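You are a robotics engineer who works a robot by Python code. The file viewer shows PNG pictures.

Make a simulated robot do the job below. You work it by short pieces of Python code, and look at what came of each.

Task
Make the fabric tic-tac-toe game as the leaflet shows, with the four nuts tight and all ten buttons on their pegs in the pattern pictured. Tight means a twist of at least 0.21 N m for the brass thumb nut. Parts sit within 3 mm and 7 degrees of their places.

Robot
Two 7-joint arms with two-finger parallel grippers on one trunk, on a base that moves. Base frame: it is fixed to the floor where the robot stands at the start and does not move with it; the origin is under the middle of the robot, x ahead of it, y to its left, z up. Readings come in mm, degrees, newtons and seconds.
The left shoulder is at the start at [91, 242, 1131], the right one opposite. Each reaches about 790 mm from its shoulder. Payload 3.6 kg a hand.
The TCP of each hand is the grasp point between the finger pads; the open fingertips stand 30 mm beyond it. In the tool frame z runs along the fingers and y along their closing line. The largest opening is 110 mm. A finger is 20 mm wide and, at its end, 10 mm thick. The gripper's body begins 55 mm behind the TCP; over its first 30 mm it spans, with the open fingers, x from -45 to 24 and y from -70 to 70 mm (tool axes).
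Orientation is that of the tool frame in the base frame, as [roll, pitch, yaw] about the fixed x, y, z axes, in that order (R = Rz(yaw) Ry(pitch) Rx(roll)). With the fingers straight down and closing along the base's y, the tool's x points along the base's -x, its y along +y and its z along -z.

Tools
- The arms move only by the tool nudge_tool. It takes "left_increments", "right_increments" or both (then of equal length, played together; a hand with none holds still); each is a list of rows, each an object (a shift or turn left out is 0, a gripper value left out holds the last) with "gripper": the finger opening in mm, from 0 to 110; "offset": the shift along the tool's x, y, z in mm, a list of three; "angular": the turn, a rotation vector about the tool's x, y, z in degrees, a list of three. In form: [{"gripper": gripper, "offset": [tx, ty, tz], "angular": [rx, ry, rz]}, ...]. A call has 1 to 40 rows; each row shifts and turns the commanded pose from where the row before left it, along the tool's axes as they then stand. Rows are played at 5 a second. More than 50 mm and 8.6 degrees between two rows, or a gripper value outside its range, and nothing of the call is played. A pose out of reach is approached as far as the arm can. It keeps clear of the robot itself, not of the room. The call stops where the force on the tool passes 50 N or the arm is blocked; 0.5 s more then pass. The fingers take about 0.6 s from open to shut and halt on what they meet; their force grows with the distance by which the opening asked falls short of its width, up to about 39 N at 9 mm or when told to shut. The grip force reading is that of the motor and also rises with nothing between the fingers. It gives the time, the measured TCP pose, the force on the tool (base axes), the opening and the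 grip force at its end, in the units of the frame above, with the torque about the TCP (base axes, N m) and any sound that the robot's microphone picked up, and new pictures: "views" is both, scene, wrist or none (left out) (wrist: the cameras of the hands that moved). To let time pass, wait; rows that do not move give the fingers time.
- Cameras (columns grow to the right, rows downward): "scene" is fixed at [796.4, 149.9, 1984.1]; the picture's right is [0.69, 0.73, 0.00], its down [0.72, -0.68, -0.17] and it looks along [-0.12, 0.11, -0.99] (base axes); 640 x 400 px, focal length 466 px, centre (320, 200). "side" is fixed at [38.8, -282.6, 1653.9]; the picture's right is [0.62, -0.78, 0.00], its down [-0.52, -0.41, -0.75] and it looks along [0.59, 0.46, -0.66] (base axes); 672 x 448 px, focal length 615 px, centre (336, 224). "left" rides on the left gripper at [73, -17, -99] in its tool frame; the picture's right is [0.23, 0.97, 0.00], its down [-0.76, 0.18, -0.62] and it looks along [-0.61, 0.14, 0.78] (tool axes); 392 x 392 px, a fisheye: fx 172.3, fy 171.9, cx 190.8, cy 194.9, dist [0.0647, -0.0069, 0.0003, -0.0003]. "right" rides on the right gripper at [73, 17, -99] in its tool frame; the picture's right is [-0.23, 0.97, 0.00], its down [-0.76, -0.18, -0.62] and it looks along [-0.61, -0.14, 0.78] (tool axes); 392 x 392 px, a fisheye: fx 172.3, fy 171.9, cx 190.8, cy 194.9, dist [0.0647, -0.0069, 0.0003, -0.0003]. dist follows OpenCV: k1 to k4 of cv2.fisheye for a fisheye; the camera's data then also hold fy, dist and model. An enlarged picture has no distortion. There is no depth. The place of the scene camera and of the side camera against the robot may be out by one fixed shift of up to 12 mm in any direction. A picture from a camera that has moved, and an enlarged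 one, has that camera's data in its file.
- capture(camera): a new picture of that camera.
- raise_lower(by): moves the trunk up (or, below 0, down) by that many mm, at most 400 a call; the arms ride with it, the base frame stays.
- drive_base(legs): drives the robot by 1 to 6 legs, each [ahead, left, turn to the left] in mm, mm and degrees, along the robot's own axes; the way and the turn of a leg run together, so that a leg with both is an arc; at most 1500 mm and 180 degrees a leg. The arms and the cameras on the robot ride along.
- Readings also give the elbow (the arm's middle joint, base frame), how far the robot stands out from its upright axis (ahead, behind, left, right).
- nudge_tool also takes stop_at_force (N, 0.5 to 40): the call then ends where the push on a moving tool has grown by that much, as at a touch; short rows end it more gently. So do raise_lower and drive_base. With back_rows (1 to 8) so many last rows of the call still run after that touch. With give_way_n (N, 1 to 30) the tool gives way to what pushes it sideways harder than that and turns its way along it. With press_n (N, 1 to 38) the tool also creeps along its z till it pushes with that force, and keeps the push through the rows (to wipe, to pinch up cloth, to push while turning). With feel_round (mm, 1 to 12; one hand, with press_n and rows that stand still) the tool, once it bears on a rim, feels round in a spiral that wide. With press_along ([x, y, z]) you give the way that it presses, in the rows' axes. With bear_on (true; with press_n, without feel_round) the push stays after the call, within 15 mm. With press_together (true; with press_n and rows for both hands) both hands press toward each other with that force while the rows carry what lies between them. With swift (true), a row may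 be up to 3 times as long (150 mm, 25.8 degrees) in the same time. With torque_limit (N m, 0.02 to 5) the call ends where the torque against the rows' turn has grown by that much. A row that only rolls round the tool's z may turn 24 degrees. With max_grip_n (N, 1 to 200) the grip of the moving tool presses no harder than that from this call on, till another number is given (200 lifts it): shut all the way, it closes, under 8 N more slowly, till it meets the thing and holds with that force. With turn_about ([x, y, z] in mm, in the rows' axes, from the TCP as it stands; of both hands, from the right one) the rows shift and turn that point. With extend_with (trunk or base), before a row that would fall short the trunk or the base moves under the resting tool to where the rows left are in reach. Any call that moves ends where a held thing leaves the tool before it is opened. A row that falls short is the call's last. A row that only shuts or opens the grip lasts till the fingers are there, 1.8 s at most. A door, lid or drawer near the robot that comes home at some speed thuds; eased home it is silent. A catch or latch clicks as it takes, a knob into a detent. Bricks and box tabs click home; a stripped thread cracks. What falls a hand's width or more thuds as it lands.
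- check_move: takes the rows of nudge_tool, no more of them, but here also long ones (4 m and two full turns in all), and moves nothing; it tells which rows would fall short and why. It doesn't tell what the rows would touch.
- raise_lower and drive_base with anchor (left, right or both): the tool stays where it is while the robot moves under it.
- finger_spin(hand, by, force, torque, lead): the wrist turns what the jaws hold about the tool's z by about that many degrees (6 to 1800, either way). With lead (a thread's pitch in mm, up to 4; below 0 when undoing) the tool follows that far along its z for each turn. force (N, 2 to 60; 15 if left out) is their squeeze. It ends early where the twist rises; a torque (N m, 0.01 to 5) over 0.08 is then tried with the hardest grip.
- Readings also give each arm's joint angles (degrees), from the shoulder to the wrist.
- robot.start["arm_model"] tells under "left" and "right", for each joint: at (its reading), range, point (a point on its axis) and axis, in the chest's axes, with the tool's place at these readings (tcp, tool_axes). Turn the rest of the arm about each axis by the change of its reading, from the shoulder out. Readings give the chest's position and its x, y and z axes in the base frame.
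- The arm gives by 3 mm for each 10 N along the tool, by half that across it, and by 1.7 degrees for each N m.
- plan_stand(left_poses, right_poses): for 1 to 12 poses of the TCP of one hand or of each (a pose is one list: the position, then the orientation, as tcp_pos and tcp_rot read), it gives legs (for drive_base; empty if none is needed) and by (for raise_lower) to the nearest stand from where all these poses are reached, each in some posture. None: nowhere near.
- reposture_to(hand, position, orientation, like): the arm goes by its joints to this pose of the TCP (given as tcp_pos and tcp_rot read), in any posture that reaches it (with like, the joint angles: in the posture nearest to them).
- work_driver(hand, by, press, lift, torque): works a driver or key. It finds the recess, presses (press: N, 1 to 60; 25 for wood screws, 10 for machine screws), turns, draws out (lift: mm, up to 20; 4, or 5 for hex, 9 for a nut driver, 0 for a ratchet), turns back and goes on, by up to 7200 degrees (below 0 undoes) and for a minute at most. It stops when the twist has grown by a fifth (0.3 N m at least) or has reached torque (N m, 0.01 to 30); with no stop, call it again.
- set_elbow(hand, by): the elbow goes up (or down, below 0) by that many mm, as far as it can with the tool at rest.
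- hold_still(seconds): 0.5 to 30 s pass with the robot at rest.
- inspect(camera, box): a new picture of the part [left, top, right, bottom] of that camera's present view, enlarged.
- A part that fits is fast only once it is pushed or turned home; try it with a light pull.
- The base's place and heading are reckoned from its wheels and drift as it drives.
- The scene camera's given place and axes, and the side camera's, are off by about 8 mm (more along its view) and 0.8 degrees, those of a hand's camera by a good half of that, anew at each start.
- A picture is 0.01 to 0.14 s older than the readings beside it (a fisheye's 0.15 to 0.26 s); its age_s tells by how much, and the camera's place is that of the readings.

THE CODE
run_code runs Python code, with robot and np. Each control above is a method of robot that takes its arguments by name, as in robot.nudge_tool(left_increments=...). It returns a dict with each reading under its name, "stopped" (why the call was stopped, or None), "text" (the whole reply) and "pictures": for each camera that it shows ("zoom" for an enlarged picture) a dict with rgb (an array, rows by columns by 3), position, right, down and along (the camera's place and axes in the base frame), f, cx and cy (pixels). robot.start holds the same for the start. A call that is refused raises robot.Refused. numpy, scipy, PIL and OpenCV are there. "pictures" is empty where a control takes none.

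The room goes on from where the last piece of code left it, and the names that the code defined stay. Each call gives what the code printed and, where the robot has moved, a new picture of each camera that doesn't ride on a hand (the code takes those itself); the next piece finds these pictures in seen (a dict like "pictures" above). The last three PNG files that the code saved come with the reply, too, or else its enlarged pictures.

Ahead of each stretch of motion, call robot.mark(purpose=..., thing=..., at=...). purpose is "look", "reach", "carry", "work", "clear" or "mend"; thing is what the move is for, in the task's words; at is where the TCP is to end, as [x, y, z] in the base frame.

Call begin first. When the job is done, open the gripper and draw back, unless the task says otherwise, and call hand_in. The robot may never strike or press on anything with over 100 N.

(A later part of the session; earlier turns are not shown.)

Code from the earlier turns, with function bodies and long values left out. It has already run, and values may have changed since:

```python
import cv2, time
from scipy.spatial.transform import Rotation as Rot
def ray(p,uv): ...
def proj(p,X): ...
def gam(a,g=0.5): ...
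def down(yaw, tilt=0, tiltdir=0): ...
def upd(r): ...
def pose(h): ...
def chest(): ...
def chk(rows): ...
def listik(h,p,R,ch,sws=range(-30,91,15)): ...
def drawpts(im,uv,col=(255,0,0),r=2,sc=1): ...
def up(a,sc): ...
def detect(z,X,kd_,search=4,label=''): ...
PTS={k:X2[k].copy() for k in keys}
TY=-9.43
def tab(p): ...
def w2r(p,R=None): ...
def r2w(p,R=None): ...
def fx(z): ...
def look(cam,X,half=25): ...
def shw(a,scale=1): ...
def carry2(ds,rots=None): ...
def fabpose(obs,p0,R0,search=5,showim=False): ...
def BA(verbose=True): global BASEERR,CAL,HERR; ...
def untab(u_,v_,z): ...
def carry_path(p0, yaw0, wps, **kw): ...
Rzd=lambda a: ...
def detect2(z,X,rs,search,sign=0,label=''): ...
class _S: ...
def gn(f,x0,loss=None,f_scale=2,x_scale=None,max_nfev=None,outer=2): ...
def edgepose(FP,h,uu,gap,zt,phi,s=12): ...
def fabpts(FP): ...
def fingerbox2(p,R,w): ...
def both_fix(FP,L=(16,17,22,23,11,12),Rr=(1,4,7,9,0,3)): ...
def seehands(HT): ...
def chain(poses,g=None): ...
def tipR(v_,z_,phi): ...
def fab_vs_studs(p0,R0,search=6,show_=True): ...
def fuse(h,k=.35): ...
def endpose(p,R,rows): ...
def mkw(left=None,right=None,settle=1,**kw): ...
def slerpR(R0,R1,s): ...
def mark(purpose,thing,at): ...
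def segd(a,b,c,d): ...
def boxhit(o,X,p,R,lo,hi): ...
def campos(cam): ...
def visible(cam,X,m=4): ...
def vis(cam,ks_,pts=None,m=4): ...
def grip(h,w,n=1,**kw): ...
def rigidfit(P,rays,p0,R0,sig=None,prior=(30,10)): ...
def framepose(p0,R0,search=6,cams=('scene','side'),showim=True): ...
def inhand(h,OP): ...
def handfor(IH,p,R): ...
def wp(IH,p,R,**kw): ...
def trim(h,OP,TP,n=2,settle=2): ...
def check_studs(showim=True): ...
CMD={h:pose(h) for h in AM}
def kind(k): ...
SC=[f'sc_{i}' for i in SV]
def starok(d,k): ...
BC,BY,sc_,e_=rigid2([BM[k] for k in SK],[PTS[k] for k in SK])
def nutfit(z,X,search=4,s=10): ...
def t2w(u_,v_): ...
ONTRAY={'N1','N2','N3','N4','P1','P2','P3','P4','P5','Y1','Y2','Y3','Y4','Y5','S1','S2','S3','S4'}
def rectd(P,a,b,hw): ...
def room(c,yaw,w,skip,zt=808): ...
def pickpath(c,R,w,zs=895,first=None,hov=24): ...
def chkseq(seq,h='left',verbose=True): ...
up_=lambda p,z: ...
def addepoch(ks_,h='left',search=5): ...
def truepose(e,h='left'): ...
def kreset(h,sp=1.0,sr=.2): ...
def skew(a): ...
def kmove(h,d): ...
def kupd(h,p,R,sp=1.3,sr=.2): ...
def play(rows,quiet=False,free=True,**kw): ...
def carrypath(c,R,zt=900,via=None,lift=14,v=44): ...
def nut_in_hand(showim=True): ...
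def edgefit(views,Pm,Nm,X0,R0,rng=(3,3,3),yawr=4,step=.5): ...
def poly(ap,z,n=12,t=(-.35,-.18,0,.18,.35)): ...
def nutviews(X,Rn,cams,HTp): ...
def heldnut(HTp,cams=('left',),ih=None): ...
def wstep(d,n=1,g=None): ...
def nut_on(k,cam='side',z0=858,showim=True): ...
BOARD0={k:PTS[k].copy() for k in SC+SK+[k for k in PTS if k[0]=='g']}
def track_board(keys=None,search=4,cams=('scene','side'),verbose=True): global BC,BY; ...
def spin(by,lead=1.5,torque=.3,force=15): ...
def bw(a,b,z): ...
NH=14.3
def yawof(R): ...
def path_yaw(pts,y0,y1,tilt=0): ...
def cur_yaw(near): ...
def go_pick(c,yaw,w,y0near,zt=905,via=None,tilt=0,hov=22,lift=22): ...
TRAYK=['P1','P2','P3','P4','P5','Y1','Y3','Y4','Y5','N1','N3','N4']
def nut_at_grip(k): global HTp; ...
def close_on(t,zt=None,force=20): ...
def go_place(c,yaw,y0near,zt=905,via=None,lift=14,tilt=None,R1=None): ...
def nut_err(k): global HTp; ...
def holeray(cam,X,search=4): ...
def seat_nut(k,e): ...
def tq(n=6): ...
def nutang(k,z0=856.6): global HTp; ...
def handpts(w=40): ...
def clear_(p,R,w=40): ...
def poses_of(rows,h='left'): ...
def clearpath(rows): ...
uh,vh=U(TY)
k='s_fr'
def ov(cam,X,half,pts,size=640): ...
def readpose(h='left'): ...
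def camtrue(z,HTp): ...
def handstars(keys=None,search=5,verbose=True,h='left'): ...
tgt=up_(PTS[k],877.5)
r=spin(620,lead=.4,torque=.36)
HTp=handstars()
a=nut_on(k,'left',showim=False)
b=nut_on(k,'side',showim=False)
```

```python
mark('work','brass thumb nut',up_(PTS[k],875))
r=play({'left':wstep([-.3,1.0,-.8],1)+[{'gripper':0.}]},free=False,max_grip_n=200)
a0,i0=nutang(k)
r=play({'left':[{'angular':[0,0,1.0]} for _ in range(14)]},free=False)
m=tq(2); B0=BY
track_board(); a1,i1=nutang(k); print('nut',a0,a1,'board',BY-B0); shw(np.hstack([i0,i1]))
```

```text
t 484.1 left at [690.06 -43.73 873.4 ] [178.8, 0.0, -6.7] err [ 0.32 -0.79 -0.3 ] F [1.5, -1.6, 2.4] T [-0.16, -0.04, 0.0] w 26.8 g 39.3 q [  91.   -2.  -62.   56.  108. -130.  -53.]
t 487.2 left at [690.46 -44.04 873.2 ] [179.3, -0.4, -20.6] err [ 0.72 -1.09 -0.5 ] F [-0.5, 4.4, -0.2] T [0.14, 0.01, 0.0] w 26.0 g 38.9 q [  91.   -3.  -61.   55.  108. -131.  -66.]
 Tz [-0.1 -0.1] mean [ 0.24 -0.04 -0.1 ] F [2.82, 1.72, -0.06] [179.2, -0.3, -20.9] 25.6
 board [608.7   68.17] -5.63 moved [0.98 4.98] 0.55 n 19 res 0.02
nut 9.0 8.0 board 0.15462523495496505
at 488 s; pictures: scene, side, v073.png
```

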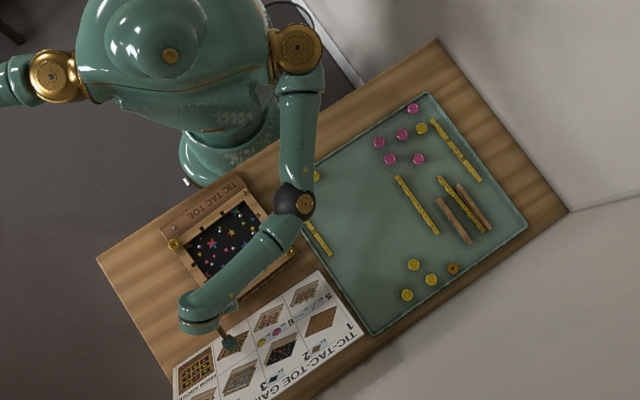

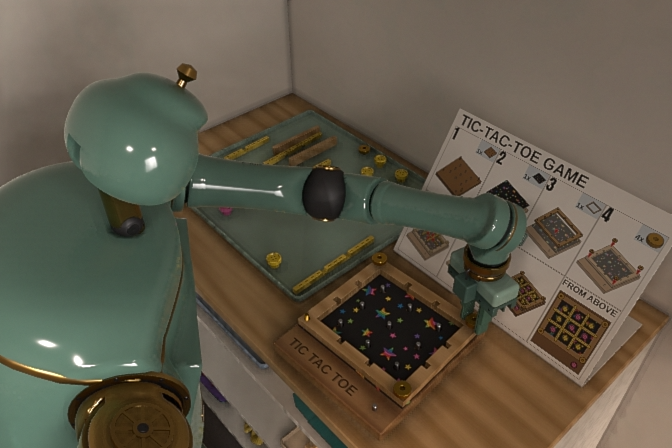

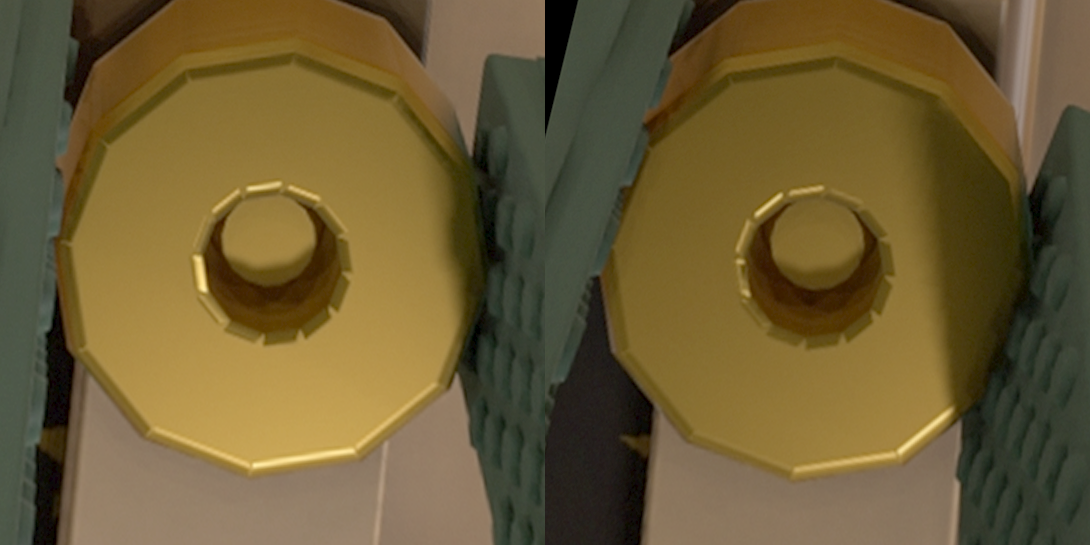

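```python
def twist(n,k,rate=1.0):
    global a1,i1
    a0,i0=a1,i1; B0=BY
    r=play({'left':[{'angular':[0,0,rate]} for _ in range(n)]},free=False)
    m=tq(2); track_board(); a1,i1=nutang(k); print('nut',a0,a1,'board',round(BY-B0,2),'hand yaw mod 30',round(yawof(HTp[1])%30,1)); shw(np.hstack([i0,i1])); return r['left_wrist_torque'][2],m
twist(15,k)
```

```text
t 491.4 left at [689.67 -43.52 873.2 ] [179.3, -0.5, -34.6] err [-0.08 -0.59 -0.5 ] F [-3.4, 4.9, 2.3] T [0.14, 0.13, 0.49] w 25.1 g 38.7 q [  90.   -3.  -59.   55.  107. -132.  -80.]
 Tz [0.35 0.3 ] mean [0.2  0.15 0.33] F [-3.59, 5.48, 1.42] [179.3, -0.5, -35.1] 25.1
 board [608.7   68.16] -5.63 moved [0.99 4.97] 0.55 n 18 res 0.02
nut 8.0 5.25 board -0.0 hand yaw mod 30 23.8
at 492 s; pictures: scene, side, v074.png
```

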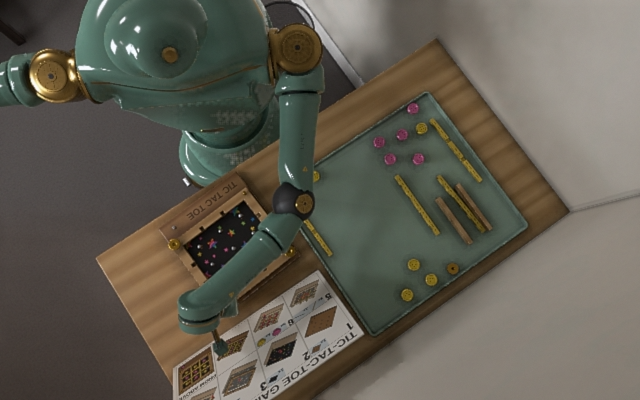

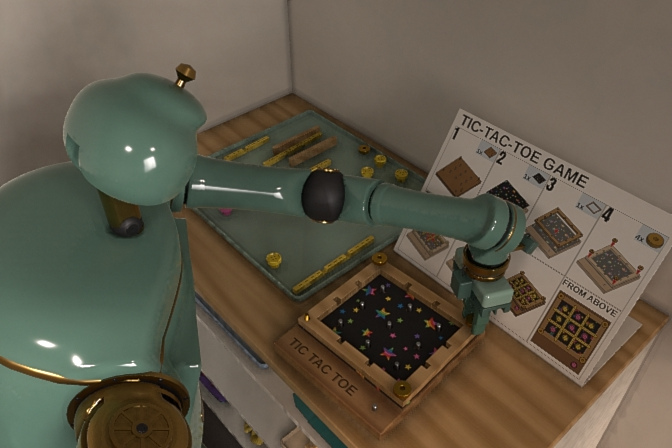

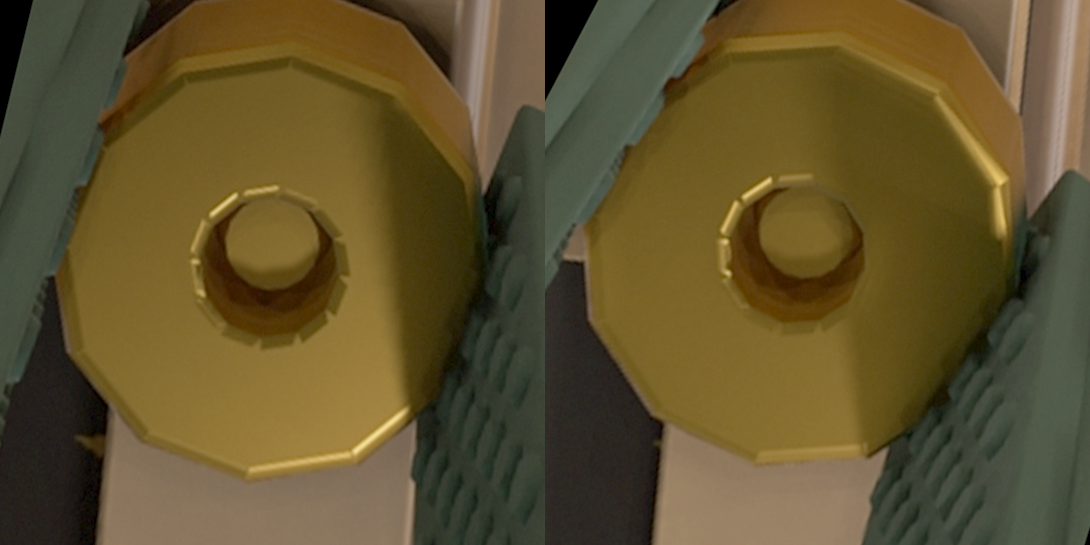

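```python
r=play({'left':[{'angular':[0,0,1.0]} for _ in range(4)]},free=False); m=tq(2)
track_board()
a=nut_on('s_fl','side',showim=False); 
W_,a2,ap,v=nutfit(look('side',up_(PTS['s_fl'],856.5),22),up_(PTS['s_fl'],856.5),3); print(W_-PTS['s_fl'],a2,ap)
shw(np.hstack([a[2],cv2.resize(v,(520,520))]))
print(room(PTS['N4'],-21,36,'N4'),room(PTS['N4'],9,36,'N4'),[ (y,room(PTS['N4'],y,35,'N4')) for y in(-21,-15,-9,-3,3,9)])
```

```text
t 493.6 left at [689.87 -43.53 873.1 ] [179.3, -0.6, -38.6] err [ 0.12 -0.59 -0.6 ] F [-2.3, 1.6, 0.3] T [0.21, 0.0, 0.53] w 25.2 g 39.1 q [  90.   -3.  -59.   56.  107. -133.  -84.]
 Tz [0.41 0.4 ] mean [ 0.27 -0.13  0.41] F [-1.85, 1.59, 0.08] [179.2, -0.7, -39.1] 25.2
 board [608.7   68.16] -5.63 moved [0.99 4.97] 0.54 n 18 res 0.02
side s_fl nut top z 856.75 turn 2.5
[ 0.08 -0.18  2.65] 8.0 13.350000000000001
(np.float64(1.6), 'rim') (np.float64(-1.3), 'rim') [(-21, (np.float64(1.7), 'rim')), (-15, (np.float64(4.4), 'rim')), (-9, (np.float64(6.8), 'rim')), (-3, (np.float64(4.0), 'rim')), (3, (np.float64(1.3), 'rim')), (9, (np.float64(-1.2), 'rim'))]
at 495 s; pictures: scene, side, v075.png
```

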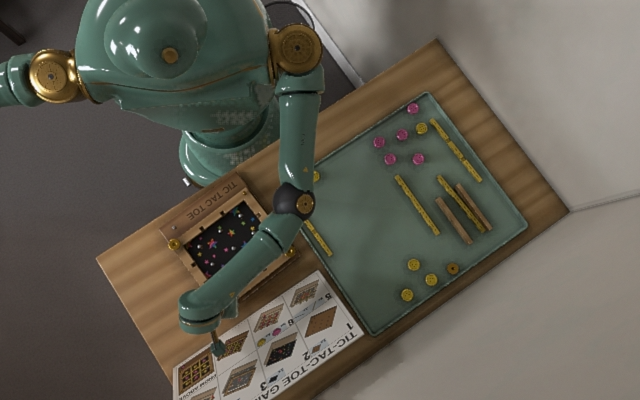

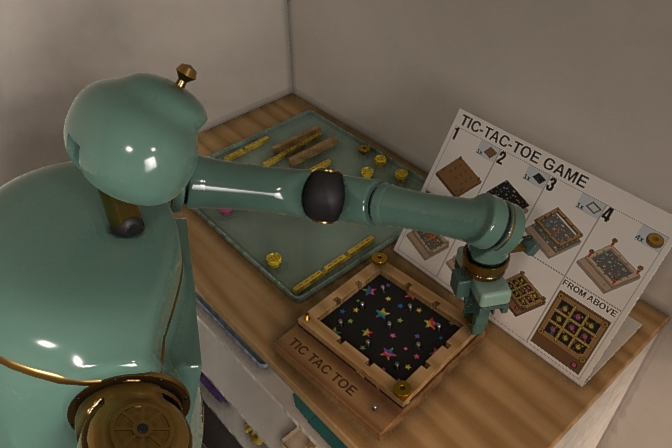

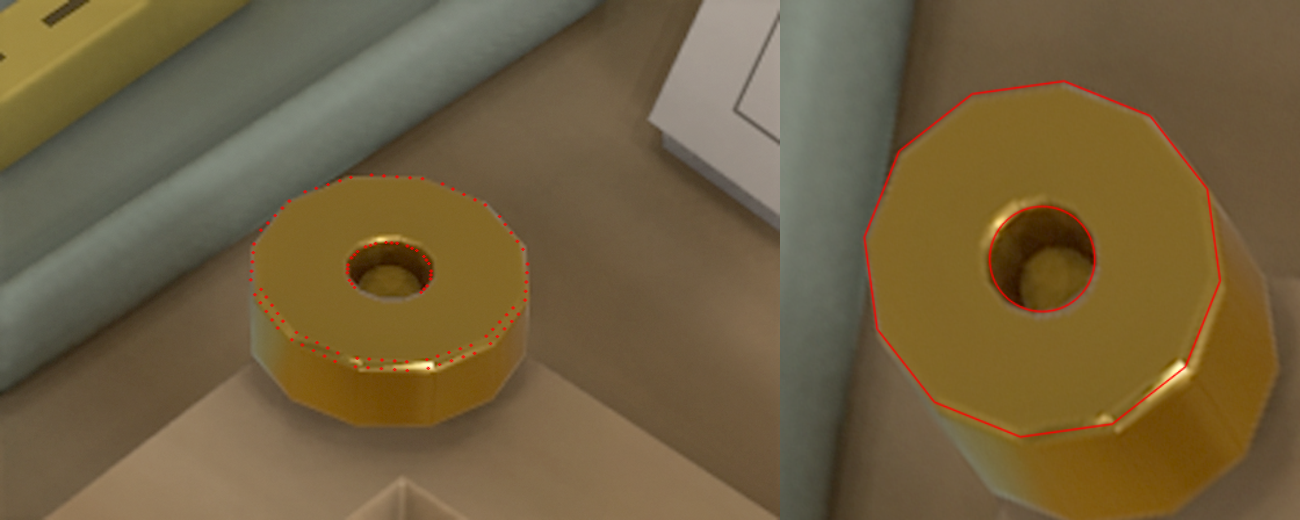

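```python
p0,R0=r2w(*CMD['left']); mark('clear','brass thumb nut',p0+[0,0,22])
r=grip('left',40)
k='s_fl'; c=up_(PTS[k],875.2); y0=cur_yaw(-220)
W=path_yaw([dict(p=p0+[0,0,19],f=0.03,v=14,r=0),dict(p=up_(p0,903),f=.08,r=20),dict(p=up_((p0+c)/2,905),f=.55,r=60),dict(p=up_(c,903),f=.97,r=14),dict(p=up_(c,889),f=1,v=12,r=0)],y0,-117)
rows=mkw(left=W,settle=2); clearpath(rows)
mark('reach','brass thumb nut',c)
if chk(rows):
    r=play(rows); HTp=handstars(); print('hand-stud',HTp[0]-PTS[k])
    kupd('left',*w2r(*HTp),sp=.7)
    r=play(mkw(left=[dict(p=c,R=down(-117),v=8)],settle=2),stop_at_force=6)
    a1,i1=nutang(k); print('hand-stud',HTp[0]-PTS[k],a1,yawof(HTp[1])%30); shw(i1)
```

```text
t 495.1 left at [690.26 -44.03 873.7 ] [179.4, -0.6, -39.4] err [ 0.52 -1.09  0.  ] F [-0.46, 0.47, -0.34] T [-0.04, -0.01, 0.0] w 40.0 g 0.0 q [  90.   -3.  -59.   56.  107. -133.  -85.]
 clearance wall/leaflet/left wall [200.  45. 549.] at rows [ 3  1 18] of 20
20 rows: every row is in reach
t 499.2 left at [709.37 162.05 889.7 ] [-179.7, 0.3, 64.1] err [-1.08 -0.59  0.7 ] F [-0.23, -0.43, 0.04] T [-0.01, -0.03, -0.04] w 40.0 g 0.1 q [ 100.   41.  -82.  108.  128. -118.   26.]
 hand true-read [ 1.06  0.22 -0.77] true-cam [ 0.44 -0.14  0.33  0.   -0.01  0.  ] res [0.]
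hand-stud [-0.03 -0.35 35.08]
t 500.3 left at [712.38 162.19 875.1 ] [-179.7, 0.3, 64.0] err [ 1.92 -0.39 -0.1 ] F [0.3, 0.04, -0.14] T [-0.01, 0.0, 0.02] w 40.0 g 0.2 q [  98.   41.  -82.  108.  125. -116.   25.]
hand-stud [ 1.73  0.03 21.24] 9.0 2.9379904954555514
at 500 s; pictures: scene, side, v076.png
```

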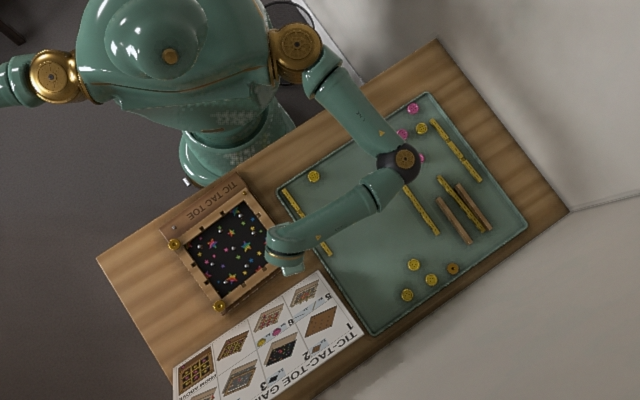

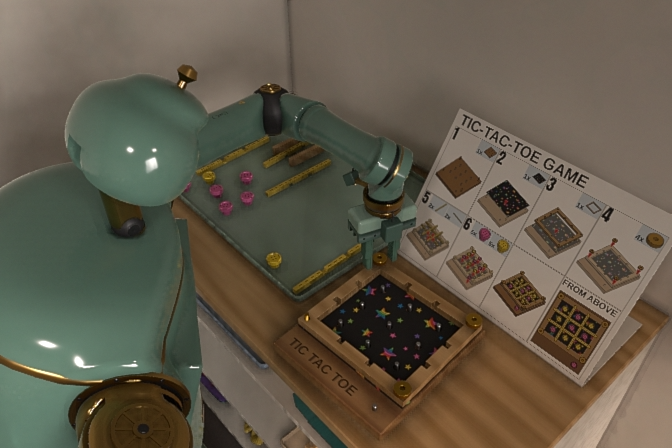

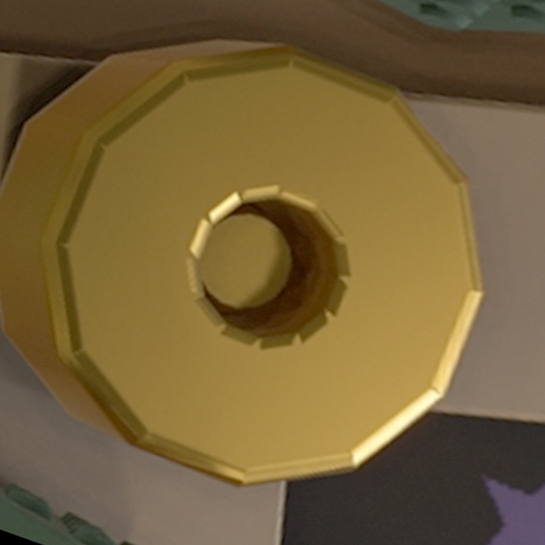

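```python
mark('work','brass thumb nut',c)
r=play({'left':wstep([-1.5,0,0],1)+[{'gripper':0.}]},free=False,max_grip_n=200)
twist(13,k)
```

```text
t 501.0 left at [711.07 161.82 876.  ] [-179.9, -0.2, 64.1] err [ 1.82 -0.69  0.85] F [-0.3, 0.3, 0.3] T [0.03, -0.11, -0.01] w 25.2 g 39.0 q [  99.   41.  -82.  108.  125. -117.   26.]
t 504.0 left at [710.67 161.72 876.  ] [179.7, -0.1, 52.0] err [ 1.42 -0.79  0.85] F [3.6, 0.7, 2.1] T [-0.03, -0.04, 0.56] w 25.8 g 38.9 q [  97.   41.  -80.  108.  125. -118.   14.]
 Tz [0.42 0.39] mean [ 0.03 -0.04  0.41] F [3.04, 0.57, 2.23] [179.9, -0.1, 51.4] 25.8
 board [608.65  68.22] -5.59 moved [0.94 5.03] 0.58 n 29 res 0.03
nut 9.0 3.75 board 0.04 hand yaw mod 30 20.3
at 505 s; pictures: scene, side, v077.png
```

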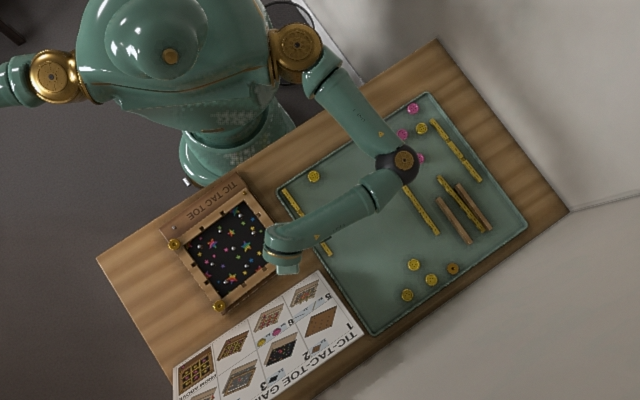

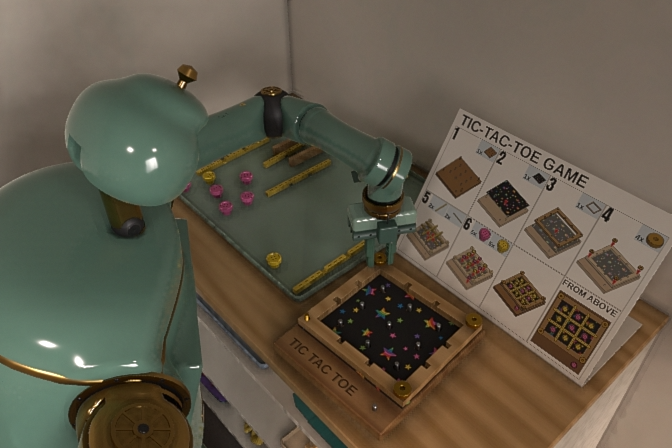

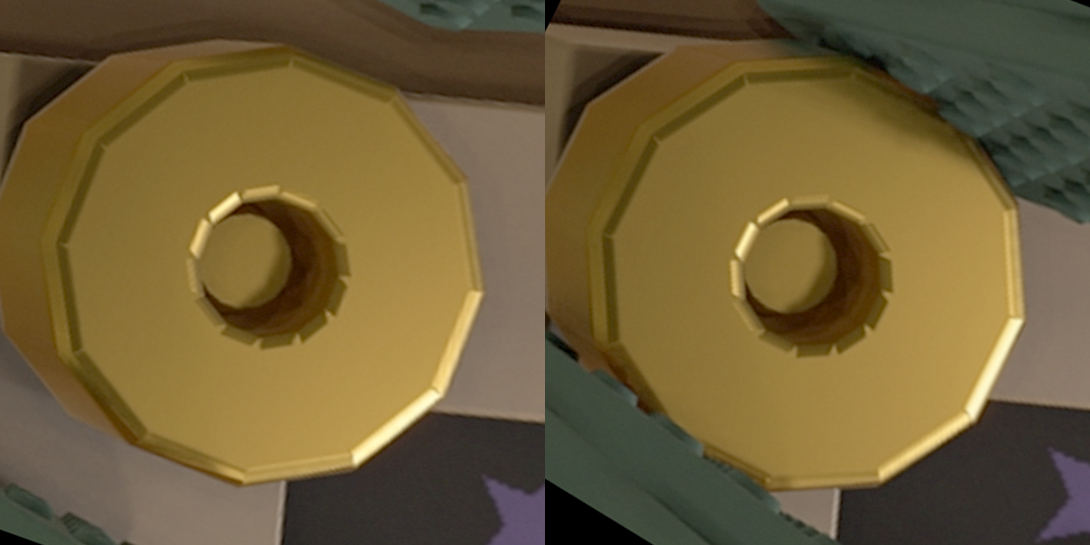

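```python
TL=8; c=up_(PTS['N4'],839.5)-(3.5+1.5)*uh; Rp=down(-15,TL,TY); print(clear_(c,Rp))
T=np.array([tab(c+Rp@np.array([x,s*(18+t),30])) for x in(-10,10) for s in(1,-1) for t in(0,10)]); print(T.round(1))
for dy in(0,-45,-90,-135):
    R1=Rzd(dy)@Rp; tg=PTS['s_nl']+[0,0,NH+3]-R1@np.array([-1.5,0,21])
    print(dy); chkseq([(untab(330,560,905),down(-60,4,TY)),(c,Rp),(untab(300,600,905),Rzd(dy/2)@Rp),(tg,R1),(up_(PTS['s_nl'],877),down(-15+dy))])
    listik('left',*w2r(tg,R1),chest(),sws=(0,20))
```

```text
(np.float64(19.60049200633864), np.float64(203.49827103182065), np.float64(272.1743102379925))
[[534.7 739.8 811.4]
 [535.7 749.7 811.6]
 [531.3 703.9 810.9]
 [530.3 694.  810.8]
 [515.  741.7 808.6]
 [516.  751.7 808.8]
 [511.6 705.9 808.2]
 [510.6 695.9 808. ]]
0
(4 rows a leg) every row is in reach
  sw 0 [ 106.   23.  -89.  137. -134.  120.  -85.] margin 7 j 4 elbow [ 730.  365. 1076.]
  sw 20 [ 126.   21. -105.  137.  121.  -93.  163.] margin 7 j 4 elbow [ 714.  365. 1167.]
  sw 20 [ 126.   21. -105.  137. -115.   93.  -72.] margin 7 j 4 elbow [ 714.  365. 1167.]
-45
(4 rows a leg) every row is in reach
  sw 0 [ 106.   28.  -88.  140.  120. -111.  125.] margin 4 j 4 elbow [ 738.  392. 1076.]
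  sw 0 [ 106.   28.  -88.  140. -132.  111. -127.] margin 4 j 4 elbow [ 738.  392. 1076.]
  sw 20 [ 127.   26. -106.  140.  114.  -85.  115.] margin 4 j 4 elbow [ 721.  390. 1169.]
  sw 20 [ 127.   26. -106.  140. -116.   85. -115.] margin 4 j 4 elbow [ 721.  390. 1169.]
-90
(4 rows a leg) every row is in reach
  sw 0 [ 107.   33.  -89.  140.  118. -102.   71.] margin 4 j 4 elbow [ 743.  418. 1076.]
  sw 20 [ 128.   30. -108.  140.  114.  -77.   61.] margin 4 j 4 elbow [ 726.  415. 1169.]
  sw 20 [ 128.   30. -108.  140. -110.   77. -163.] margin 4 j 4 elbow [ 726.  415. 1169.]
-135
(4 rows a leg) every row is in reach
  sw 0 [107.  34. -89. 136. 123. -99.  19.] margin 8 j 4 elbow [ 744.  425. 1076.]
  sw 0 [ 107.   34.  -89.  136. -118.   99.  138.] margin 8 j 4 elbow [ 744.  425. 1076.]
  sw 20 [ 128.   32. -109.  136.  121.  -75.    7.] margin 8 j 4 elbow [ 728.  421. 1167.]
  sw 20 [ 128.   32. -109.  136. -101.   75.  145.] margin 8 j 4 elbow [ 728.  421. 1167.]
at 505 s; pictures: scene, side
```

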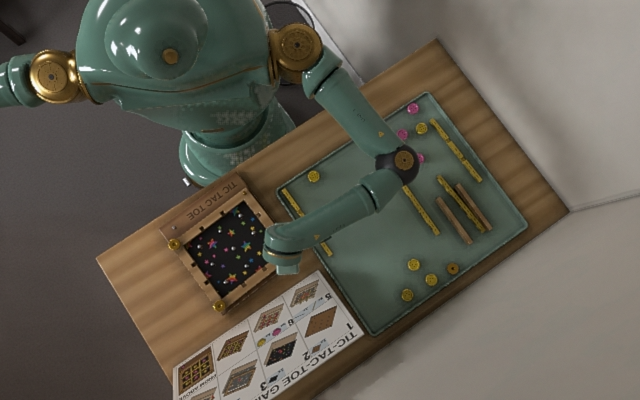

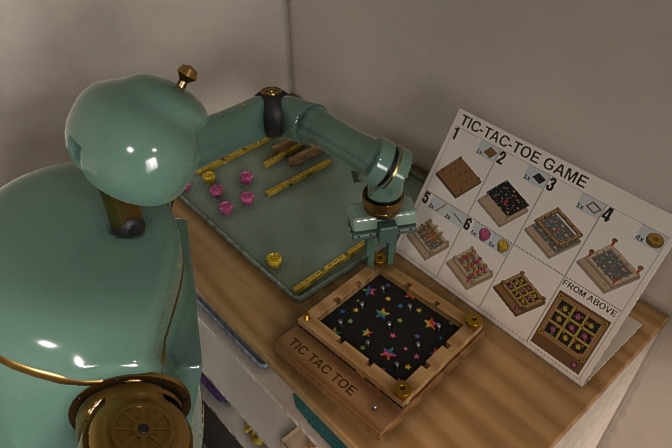

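```python
p0,R0=r2w(*CMD['left']); mark('clear','brass thumb nut',p0+[0,0,20])
r=grip('left',37)
y0=cur_yaw(-130)
W=path_yaw([dict(p=p0+[0,0,18],f=0.02,v=14,r=0),dict(p=up_(p0,905)+10*vh,f=.08,r=25),dict(p=untab(300,600,905),f=.55,r=90),dict(p=up_(c,895)-22*uh,f=.97,r=30),dict(p=up_(c,864)-2*uh,f=1,v=20,r=0)],y0,-15,TL)
rows=mkw(left=W,settle=3); clearpath(rows)
mark('reach','brass thumb nut',c)
if chk(rows):
    r=play(rows); t=nut_at_grip('N4'); print(HTp[0]-c)
    cc=robot.capture(camera='left')['pictures']['left']; shw(cv2.resize(gam(cc['rgb'],.6),(700,700)))
```

```text
t 506.1 left at [709.57 161.75 875.4 ] [179.9, -0.2, 51.5] err [ 0.32 -0.79  0.25] F [0.51, -0.33, 0.17] T [0.03, -0.05, 0.0] w 36.5 g 0.1 q [  97.   41.  -80.  108.  125. -119.   14.]
 clearance wall/leaflet/left wall [ 22.  61. 272.] at rows [20  7 19] of 23
23 rows: every row is in reach
t 510.8 left at [1010.86  428.51  864.7 ] [179.1, 8.3, 165.9] err [-1.07  0.34  0.7 ] F [-0.02, -0.17, -0.23] T [-0.02, 0.03, 0.02] w 36.5 g 0.1 q [  98.   64.  -82.   61.  113. -100.   50.]
 hand true-read [-0.5   2.21  0.22] true-cam [-0.72  0.79  0.17  0.06 -0.    0.03] res [0.05 0.02 0.04 0.03]
 nut top in tool [-2.39 -2.17 46.98]
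[-3.53  2.9  25.42]
at 511 s; pictures: scene, side, v078.png
```

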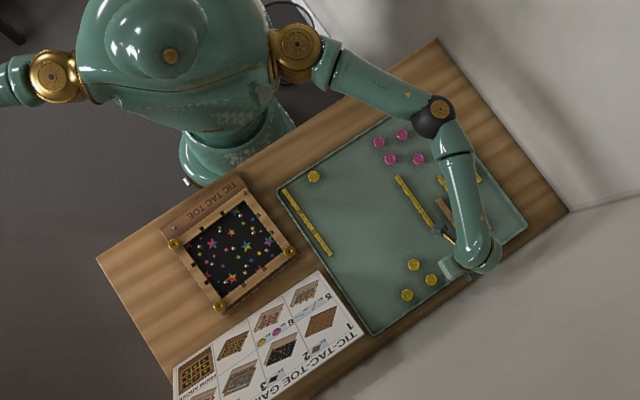

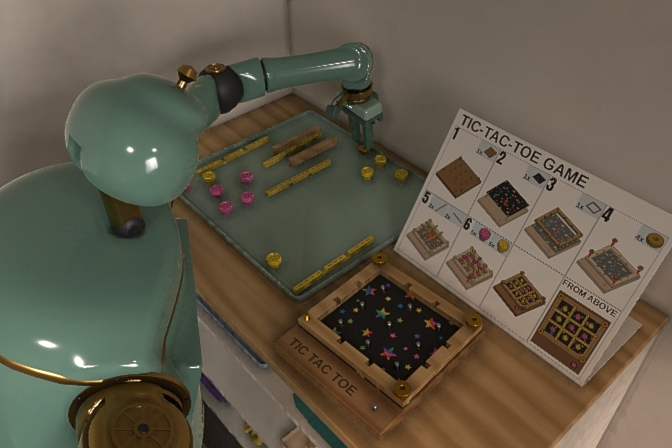

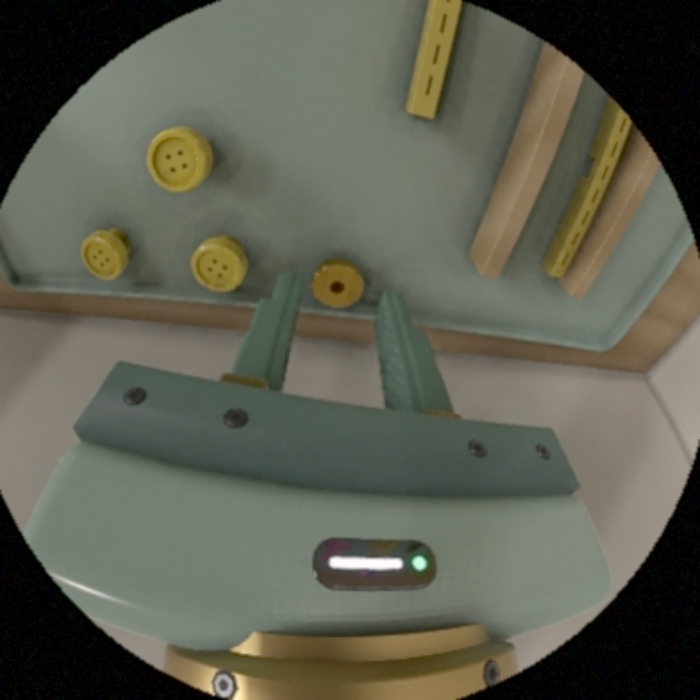

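```python
KEEP={}
for nm,X_,hf in (('S4',untab(450,843,815),55),('S3',untab(410,746,815),40)):
    KEEP[nm+'a']=camtrue(look('left',X_,hf),HTp)
kupd('left',*w2r(*HTp),sp=.7)
c2=c+.5*Rp[:,1]
r=play(mkw(left=[dict(p=c2+[0,0,13],R=Rp,v=12,r=0),dict(p=c2,v=7)],settle=3),stop_at_force=6)
t=nut_at_grip('N4'); print(HTp[0]-c2)
shw(np.hstack([cv2.resize(gam(KEEP[n]['rgb'],.6),(600,600)) for n in('S4a','S3a')]+[cv2.resize(gam(look('left',PTS['N4'],35)['rgb'],.6),(600,600))]))
```

```text
t 512.7 left at [1015.04  427.54  839.5 ] [179.1, 8.3, 165.9] err [ 1.03 -0.76 -0.01] F [-0.05, 0.25, -0.28] T [0.01, 0.04, -0.01] w 36.5 g 0.1 q [ 95.  62. -81.  58. 112. -95.  47.]
 hand true-read [-1.16  0.56  0.94] true-cam [-0.04  1.61  0.28  0.09 -0.01 -0.03] res [0.05 0.01 0.04 0.04]
 nut top in tool [-1.88 -0.13 22.19]
[-0.14 -0.22  0.93]
at 513 s; pictures: scene, side, v079.png
```

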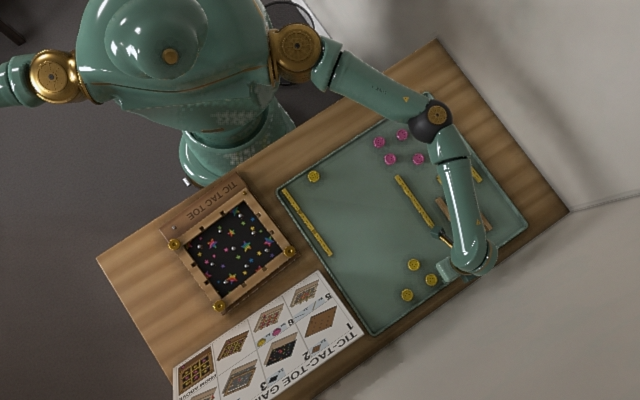

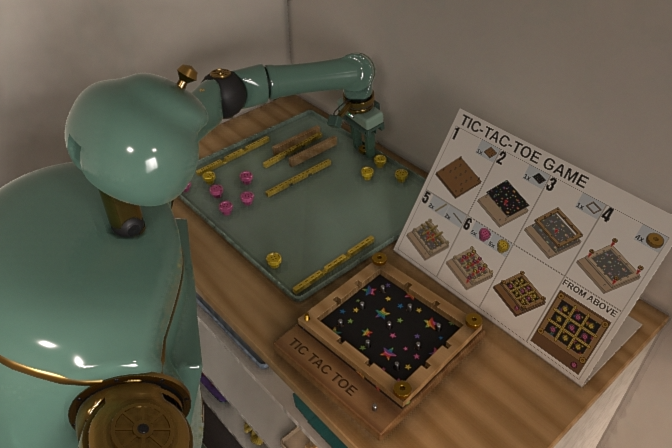

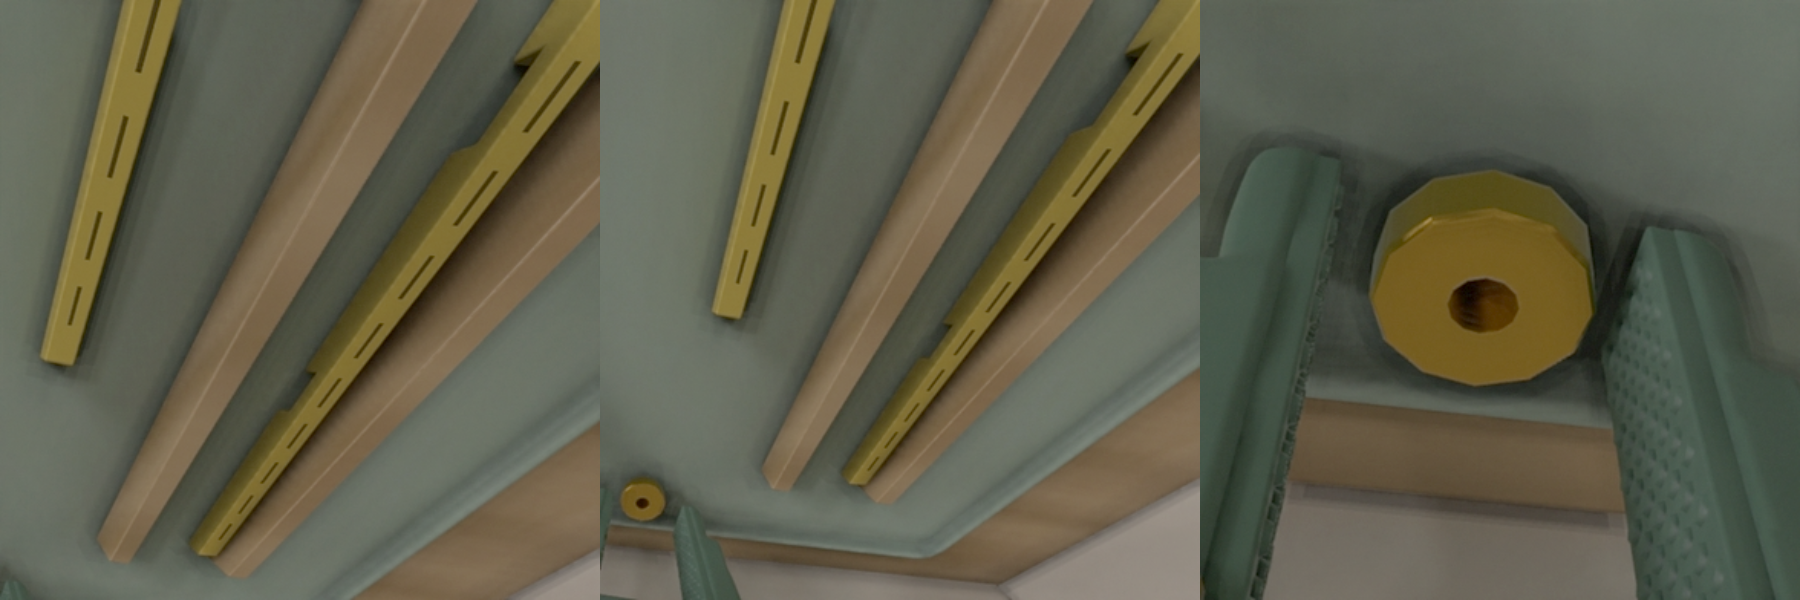

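```python
r=close_on(np.array([0,0,t[2]]),21.0,20)
r=upd(robot.hold_still(seconds=.5))
HTp=handstars([a for a in TRAYK if a in ONTRAY-{'N4'}])
(o,dd),v=holeray('left',PTS['N4']); X=o+dd*(PTS['N4'][2]-o[2])/dd[2]
NI=HTp[1].T@(X-HTp[0]); print('NI',NI,X-PTS['N4'])
ONTRAY.discard('N4'); kupd('left',*w2r(*HTp),sp=.7)
p0,R0=r2w(*CMD['left']); R1=Rzd(-30)@R0; k='s_nl'
tgt=PTS[k]+[0,0,NH+3.5]-R1@NI; print(tgt)
W=[dict(p=p0+[0,0,14]-2*uh,v=12,r=0),dict(p=up_(p0,895)-14*uh,v=26,r=30),dict(p=untab(300,560,912),R=Rzd(-15)@R0,r=90),dict(p=up_(tgt,910),R=R1,r=14),dict(p=tgt,v=6)]
rows=mkw(left=W,settle=3); clearpath(rows)
mark('carry','brass thumb nut',tgt)
if chk(rows):
    r=play(rows); e=nut_err(k)
    X=HTp[0]+HTp[1]@NI
    r1,v1=holeray('left',X); r2,v2=holeray('side',X)
    for o,dd in (r1,r2): print('ray at z',o+dd*(X[2]-o[2])/dd[2]-X,dd)
    shw(np.hstack([cv2.resize(x,(440,440)) for x in (v1,v2,gam(look('left',X-[0,0,12],28)['rgb'],.6),gam(look('side',X-[0,0,12],28)['rgb'],.6))]))
```

```text
t 513.6 left at [1015.72  426.22  837.8 ] [179.4, 8.0, 166.0] err [ 1.41 -1.88 -0.85] F [0.1, 0.2, 0.8] T [-0.01, -0.02, 0.03] w 27.0 g 17.5 q [ 95.  62. -81.  58. 112. -96.  46.]
 hand true-read [-0.96  1.83  0.81] true-cam [-1.22  1.05 -0.69  0.02 -0.02 -0.06] res [0.02 0.03 0.02]
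NI [-2.21 -0.96 20.26] [ 0.58 -0.98  0.  ]
[524.19 184.73 891.64]
 clearance wall/leaflet/left wall [ 20.  81. 272.] at rows [1 8 1] of 23
23 rows: every row is in reach
t 518.8 left at [524.24 183.78 891.2 ] [179.1, 8.1, 136.1] err [ 0.08 -0.95 -0.44] F [-0.03, -0.18, -0.47] T [0.01, -0.02, 0.01] w 26.9 g 18.2 q [ 114.   26.  -94.  140.  120. -105.  139.]
 hand true-read [-0.06  0.47 -0.06] true-cam [ 0.18  0.46 -0.41  0.    0.    0.  ] res [0.]
 nut bottom - stud tip [ 0.05 -0.46  3.01]
ray at z [ 0.15 -0.15  0.  ] [ 0.54 -0.36 -0.76]
ray at z [ 0.25 -3.5   0.  ] [ 0.48  0.45 -0.76]
at 519 s; pictures: scene, side, v080.png
```

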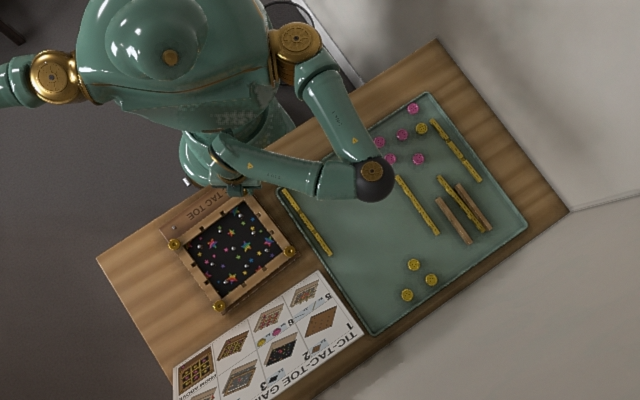

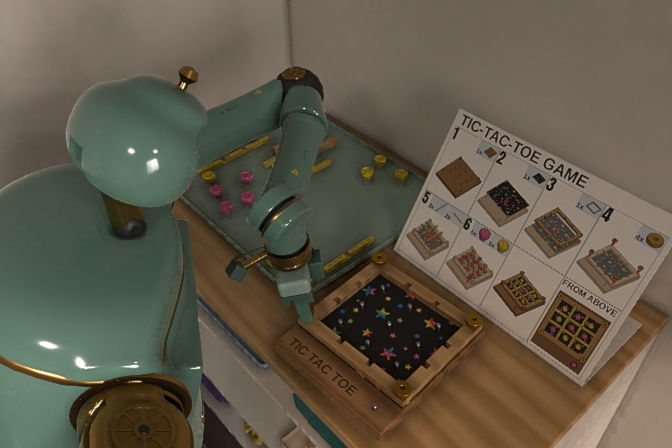

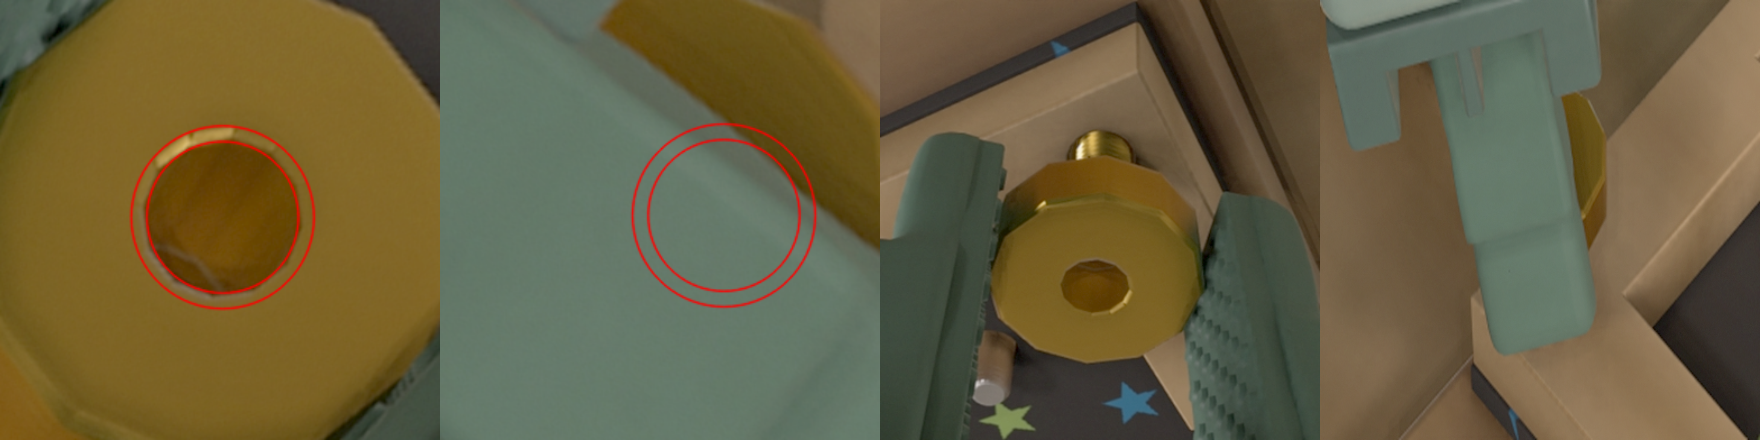

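```python
print(SC,[k_ for k_ in BOARD0])
cc=robot.capture(camera='left')['pictures']['left']; cc['cam']='left'; cc['Rt']=pose('left')[1]; q=camtrue(cc,HTp)
im=up(gam(cc['rgb'],.6),2.2); im=drawpts(im,proj(q,np.array([PTS[a] for a in SC])),r=3,sc=2.2); shw(im)
```

```text
['sc_2', 'sc_3', 'sc_5', 'sc_6', 'sc_7', 'sc_8', 'sc_9', 'sc_10', 'sc_11', 'sc_12', 'sc_13', 'sc_14', 'sc_16', 'sc_17', 'sc_18', 'sc_20', 'sc_21'] ['sc_2', 'sc_3', 'sc_5', 'sc_6', 'sc_7', 'sc_8', 'sc_9', 'sc_10', 'sc_11', 'sc_12', 'sc_13', 'sc_14', 'sc_16', 'sc_17', 'sc_18', 'sc_20', 'sc_21', 's_nl', 's_nr', 's_fl', 's_fr', 'g00', 'g10', 'g20', 'g01', 'g11', 'g21', 'g02', 'g12', 'g22', 'gx']
at 519 s; pictures: v081.png
```

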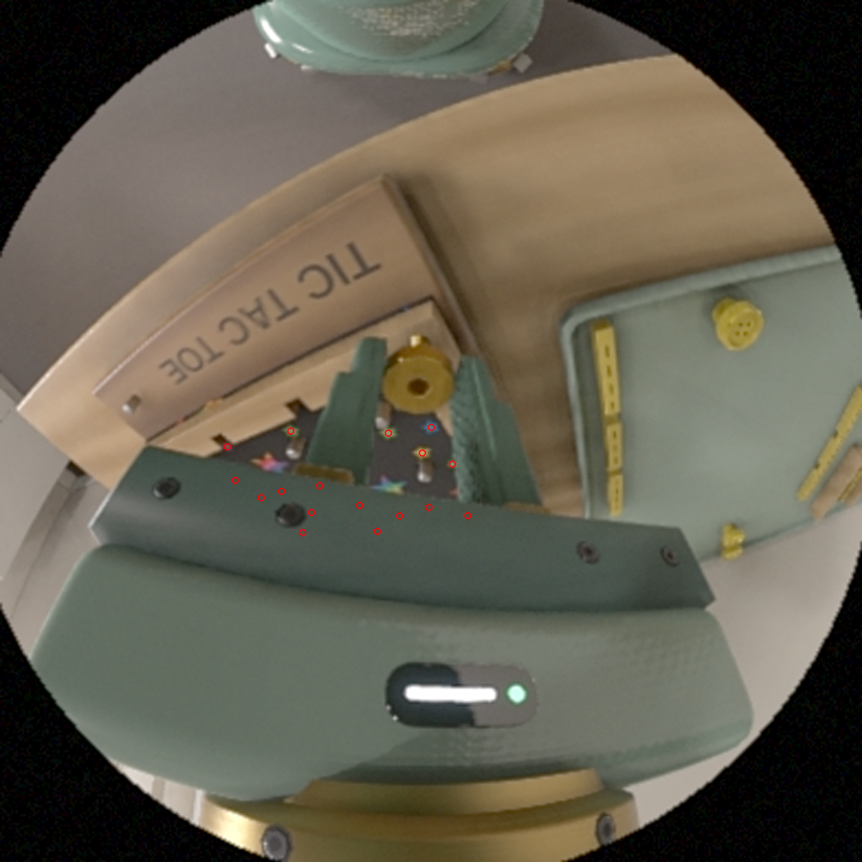

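```python
def handstars(keys=None,search=5,verbose=True,h='left',m=0,extra=()):
    keys=vis(h,keys or SC,m=m)+list(extra); p,R=readpose(h); P=[];rays=[]; pr=r2w(*pose(h))[0]; used=[]
    for k in keys:
        d=detect(look(h,PTS[k],20),PTS[k],kind(k),search,k)
        if (kind(k)=='star' and starok(d,k)) or (kind(k)=='btn' and abs(d['r']-4.25)<.2) or kind(k) in('nut','peg'): P.append(PTS[k]); rays.append(ray(fx(d['z']),d['uv'])); used.append(k)
    def f(x):
        Rr=Rot.from_rotvec(np.radians(x[3:])).as_matrix()
        return np.r_[np.concatenate([np.cross(X-(p+x[:3]+Rr@(o-p)),Rr@dd)/.1 for X,(o,dd) in zip(P,rays)]+[np.zeros(0)]),(x[:3]-(pr-p)/2)/1.2,x[3:]/.12]
    s=gn(f,np.zeros(6),loss='soft_l1'); e=np.linalg.norm(s.fun[:-6].reshape(-1,3),axis=1)*.1
    if verbose: print(' hand true-read',(p+s.x[:3]-pr).round(2),'true-cam',s.x.round(2),'res',dict(zip(used,np.round(e,2).tolist())))
    return p+s.x[:3],Rot.from_rotvec(np.radians(s.x[3:])).as_matrix()@R
track_board()
HTp=handstars(m=-2,extra=['Y2']); e=HTp[0]+HTp[1]@NI-[0,0,NH]-PTS[k]; print(e)
```

```text
board [608.66  68.22] -5.6 moved [0.94 5.03] 0.58 n 31 res 0.03
 hand true-read [-0.79  0.9   0.74] true-cam [-0.56  0.88  0.39  0.03  0.01  0.03] res {'sc_12': 0.03, 'sc_20': 0.05, 'sc_21': 0.02, 'Y2': 0.02}
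[-0.69 -0.02  3.8 ]
at 519 s; pictures: 1826_zoom.png, 1827_zoom.png, 1828_zoom.png
```

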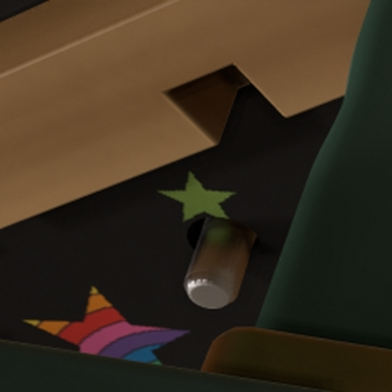

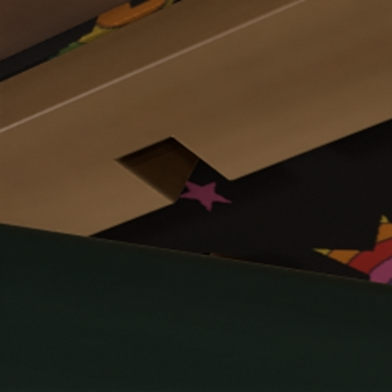

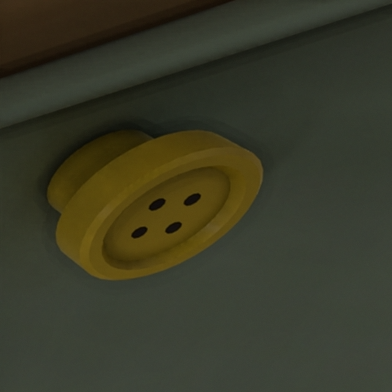

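```python
mark('carry','brass thumb nut',tgt-[0,0,10])
r=play({'left':wstep([.6,0,-1.5])+wstep([0,0,-12],8)},free=False,stop_at_force=4)
r=upd(robot.hold_still(seconds=.5)); print(' F',r['left_mean force'])
HTp=handstars(m=-2,extra=['Y2']); e=HTp[0]+HTp[1]@NI-[0,0,NH]-PTS[k]; print(e)
(o,dd),v=holeray('left',HTp[0]+HTp[1]@NI); print([(zz,(o+dd*(zz-o[2])/dd[2]-PTS[k])[:2].round(2).tolist()) for zz in (860,861,862,863,864,866,868)]); shw(v)
```

```text
t 520.3 left at [524.67 185.27 888.4 ] [179.1, 8.1, 136.1] err None F [-0.1, -0.6, -0.6] T [0.0, 0.0, 0.02] w 26.9 g 17.6 q [ 113.   26.  -95.  140.  119. -105.  138.]
  >> stopped in row 5 (left hand): the force on the tool changed by as much as was asked; the commanded pose now lies on the row's line, as far along as the tool got
 F [-0.31, -0.03, -0.13]
 hand true-read [ 0.11 -0.8  -0.49] true-cam [-0.05 -0.21 -0.54  0.08  0.02 -0.07] res {'sc_12': 0.04, 'sc_16': 0.03, 'sc_20': 0.05, 'sc_21': 0.02, 'Y2': 0.03}
[ 0.82 -0.53 -0.63]
[(860, [6.45, -4.2]), (861, [5.75, -3.74]), (862, [5.05, -3.27]), (863, [4.34, -2.81]), (864, [3.64, -2.35]), (866, [2.24, -1.42]), (868, [0.83, -0.5])]
at 521 s; pictures: scene, side, v082.png
```

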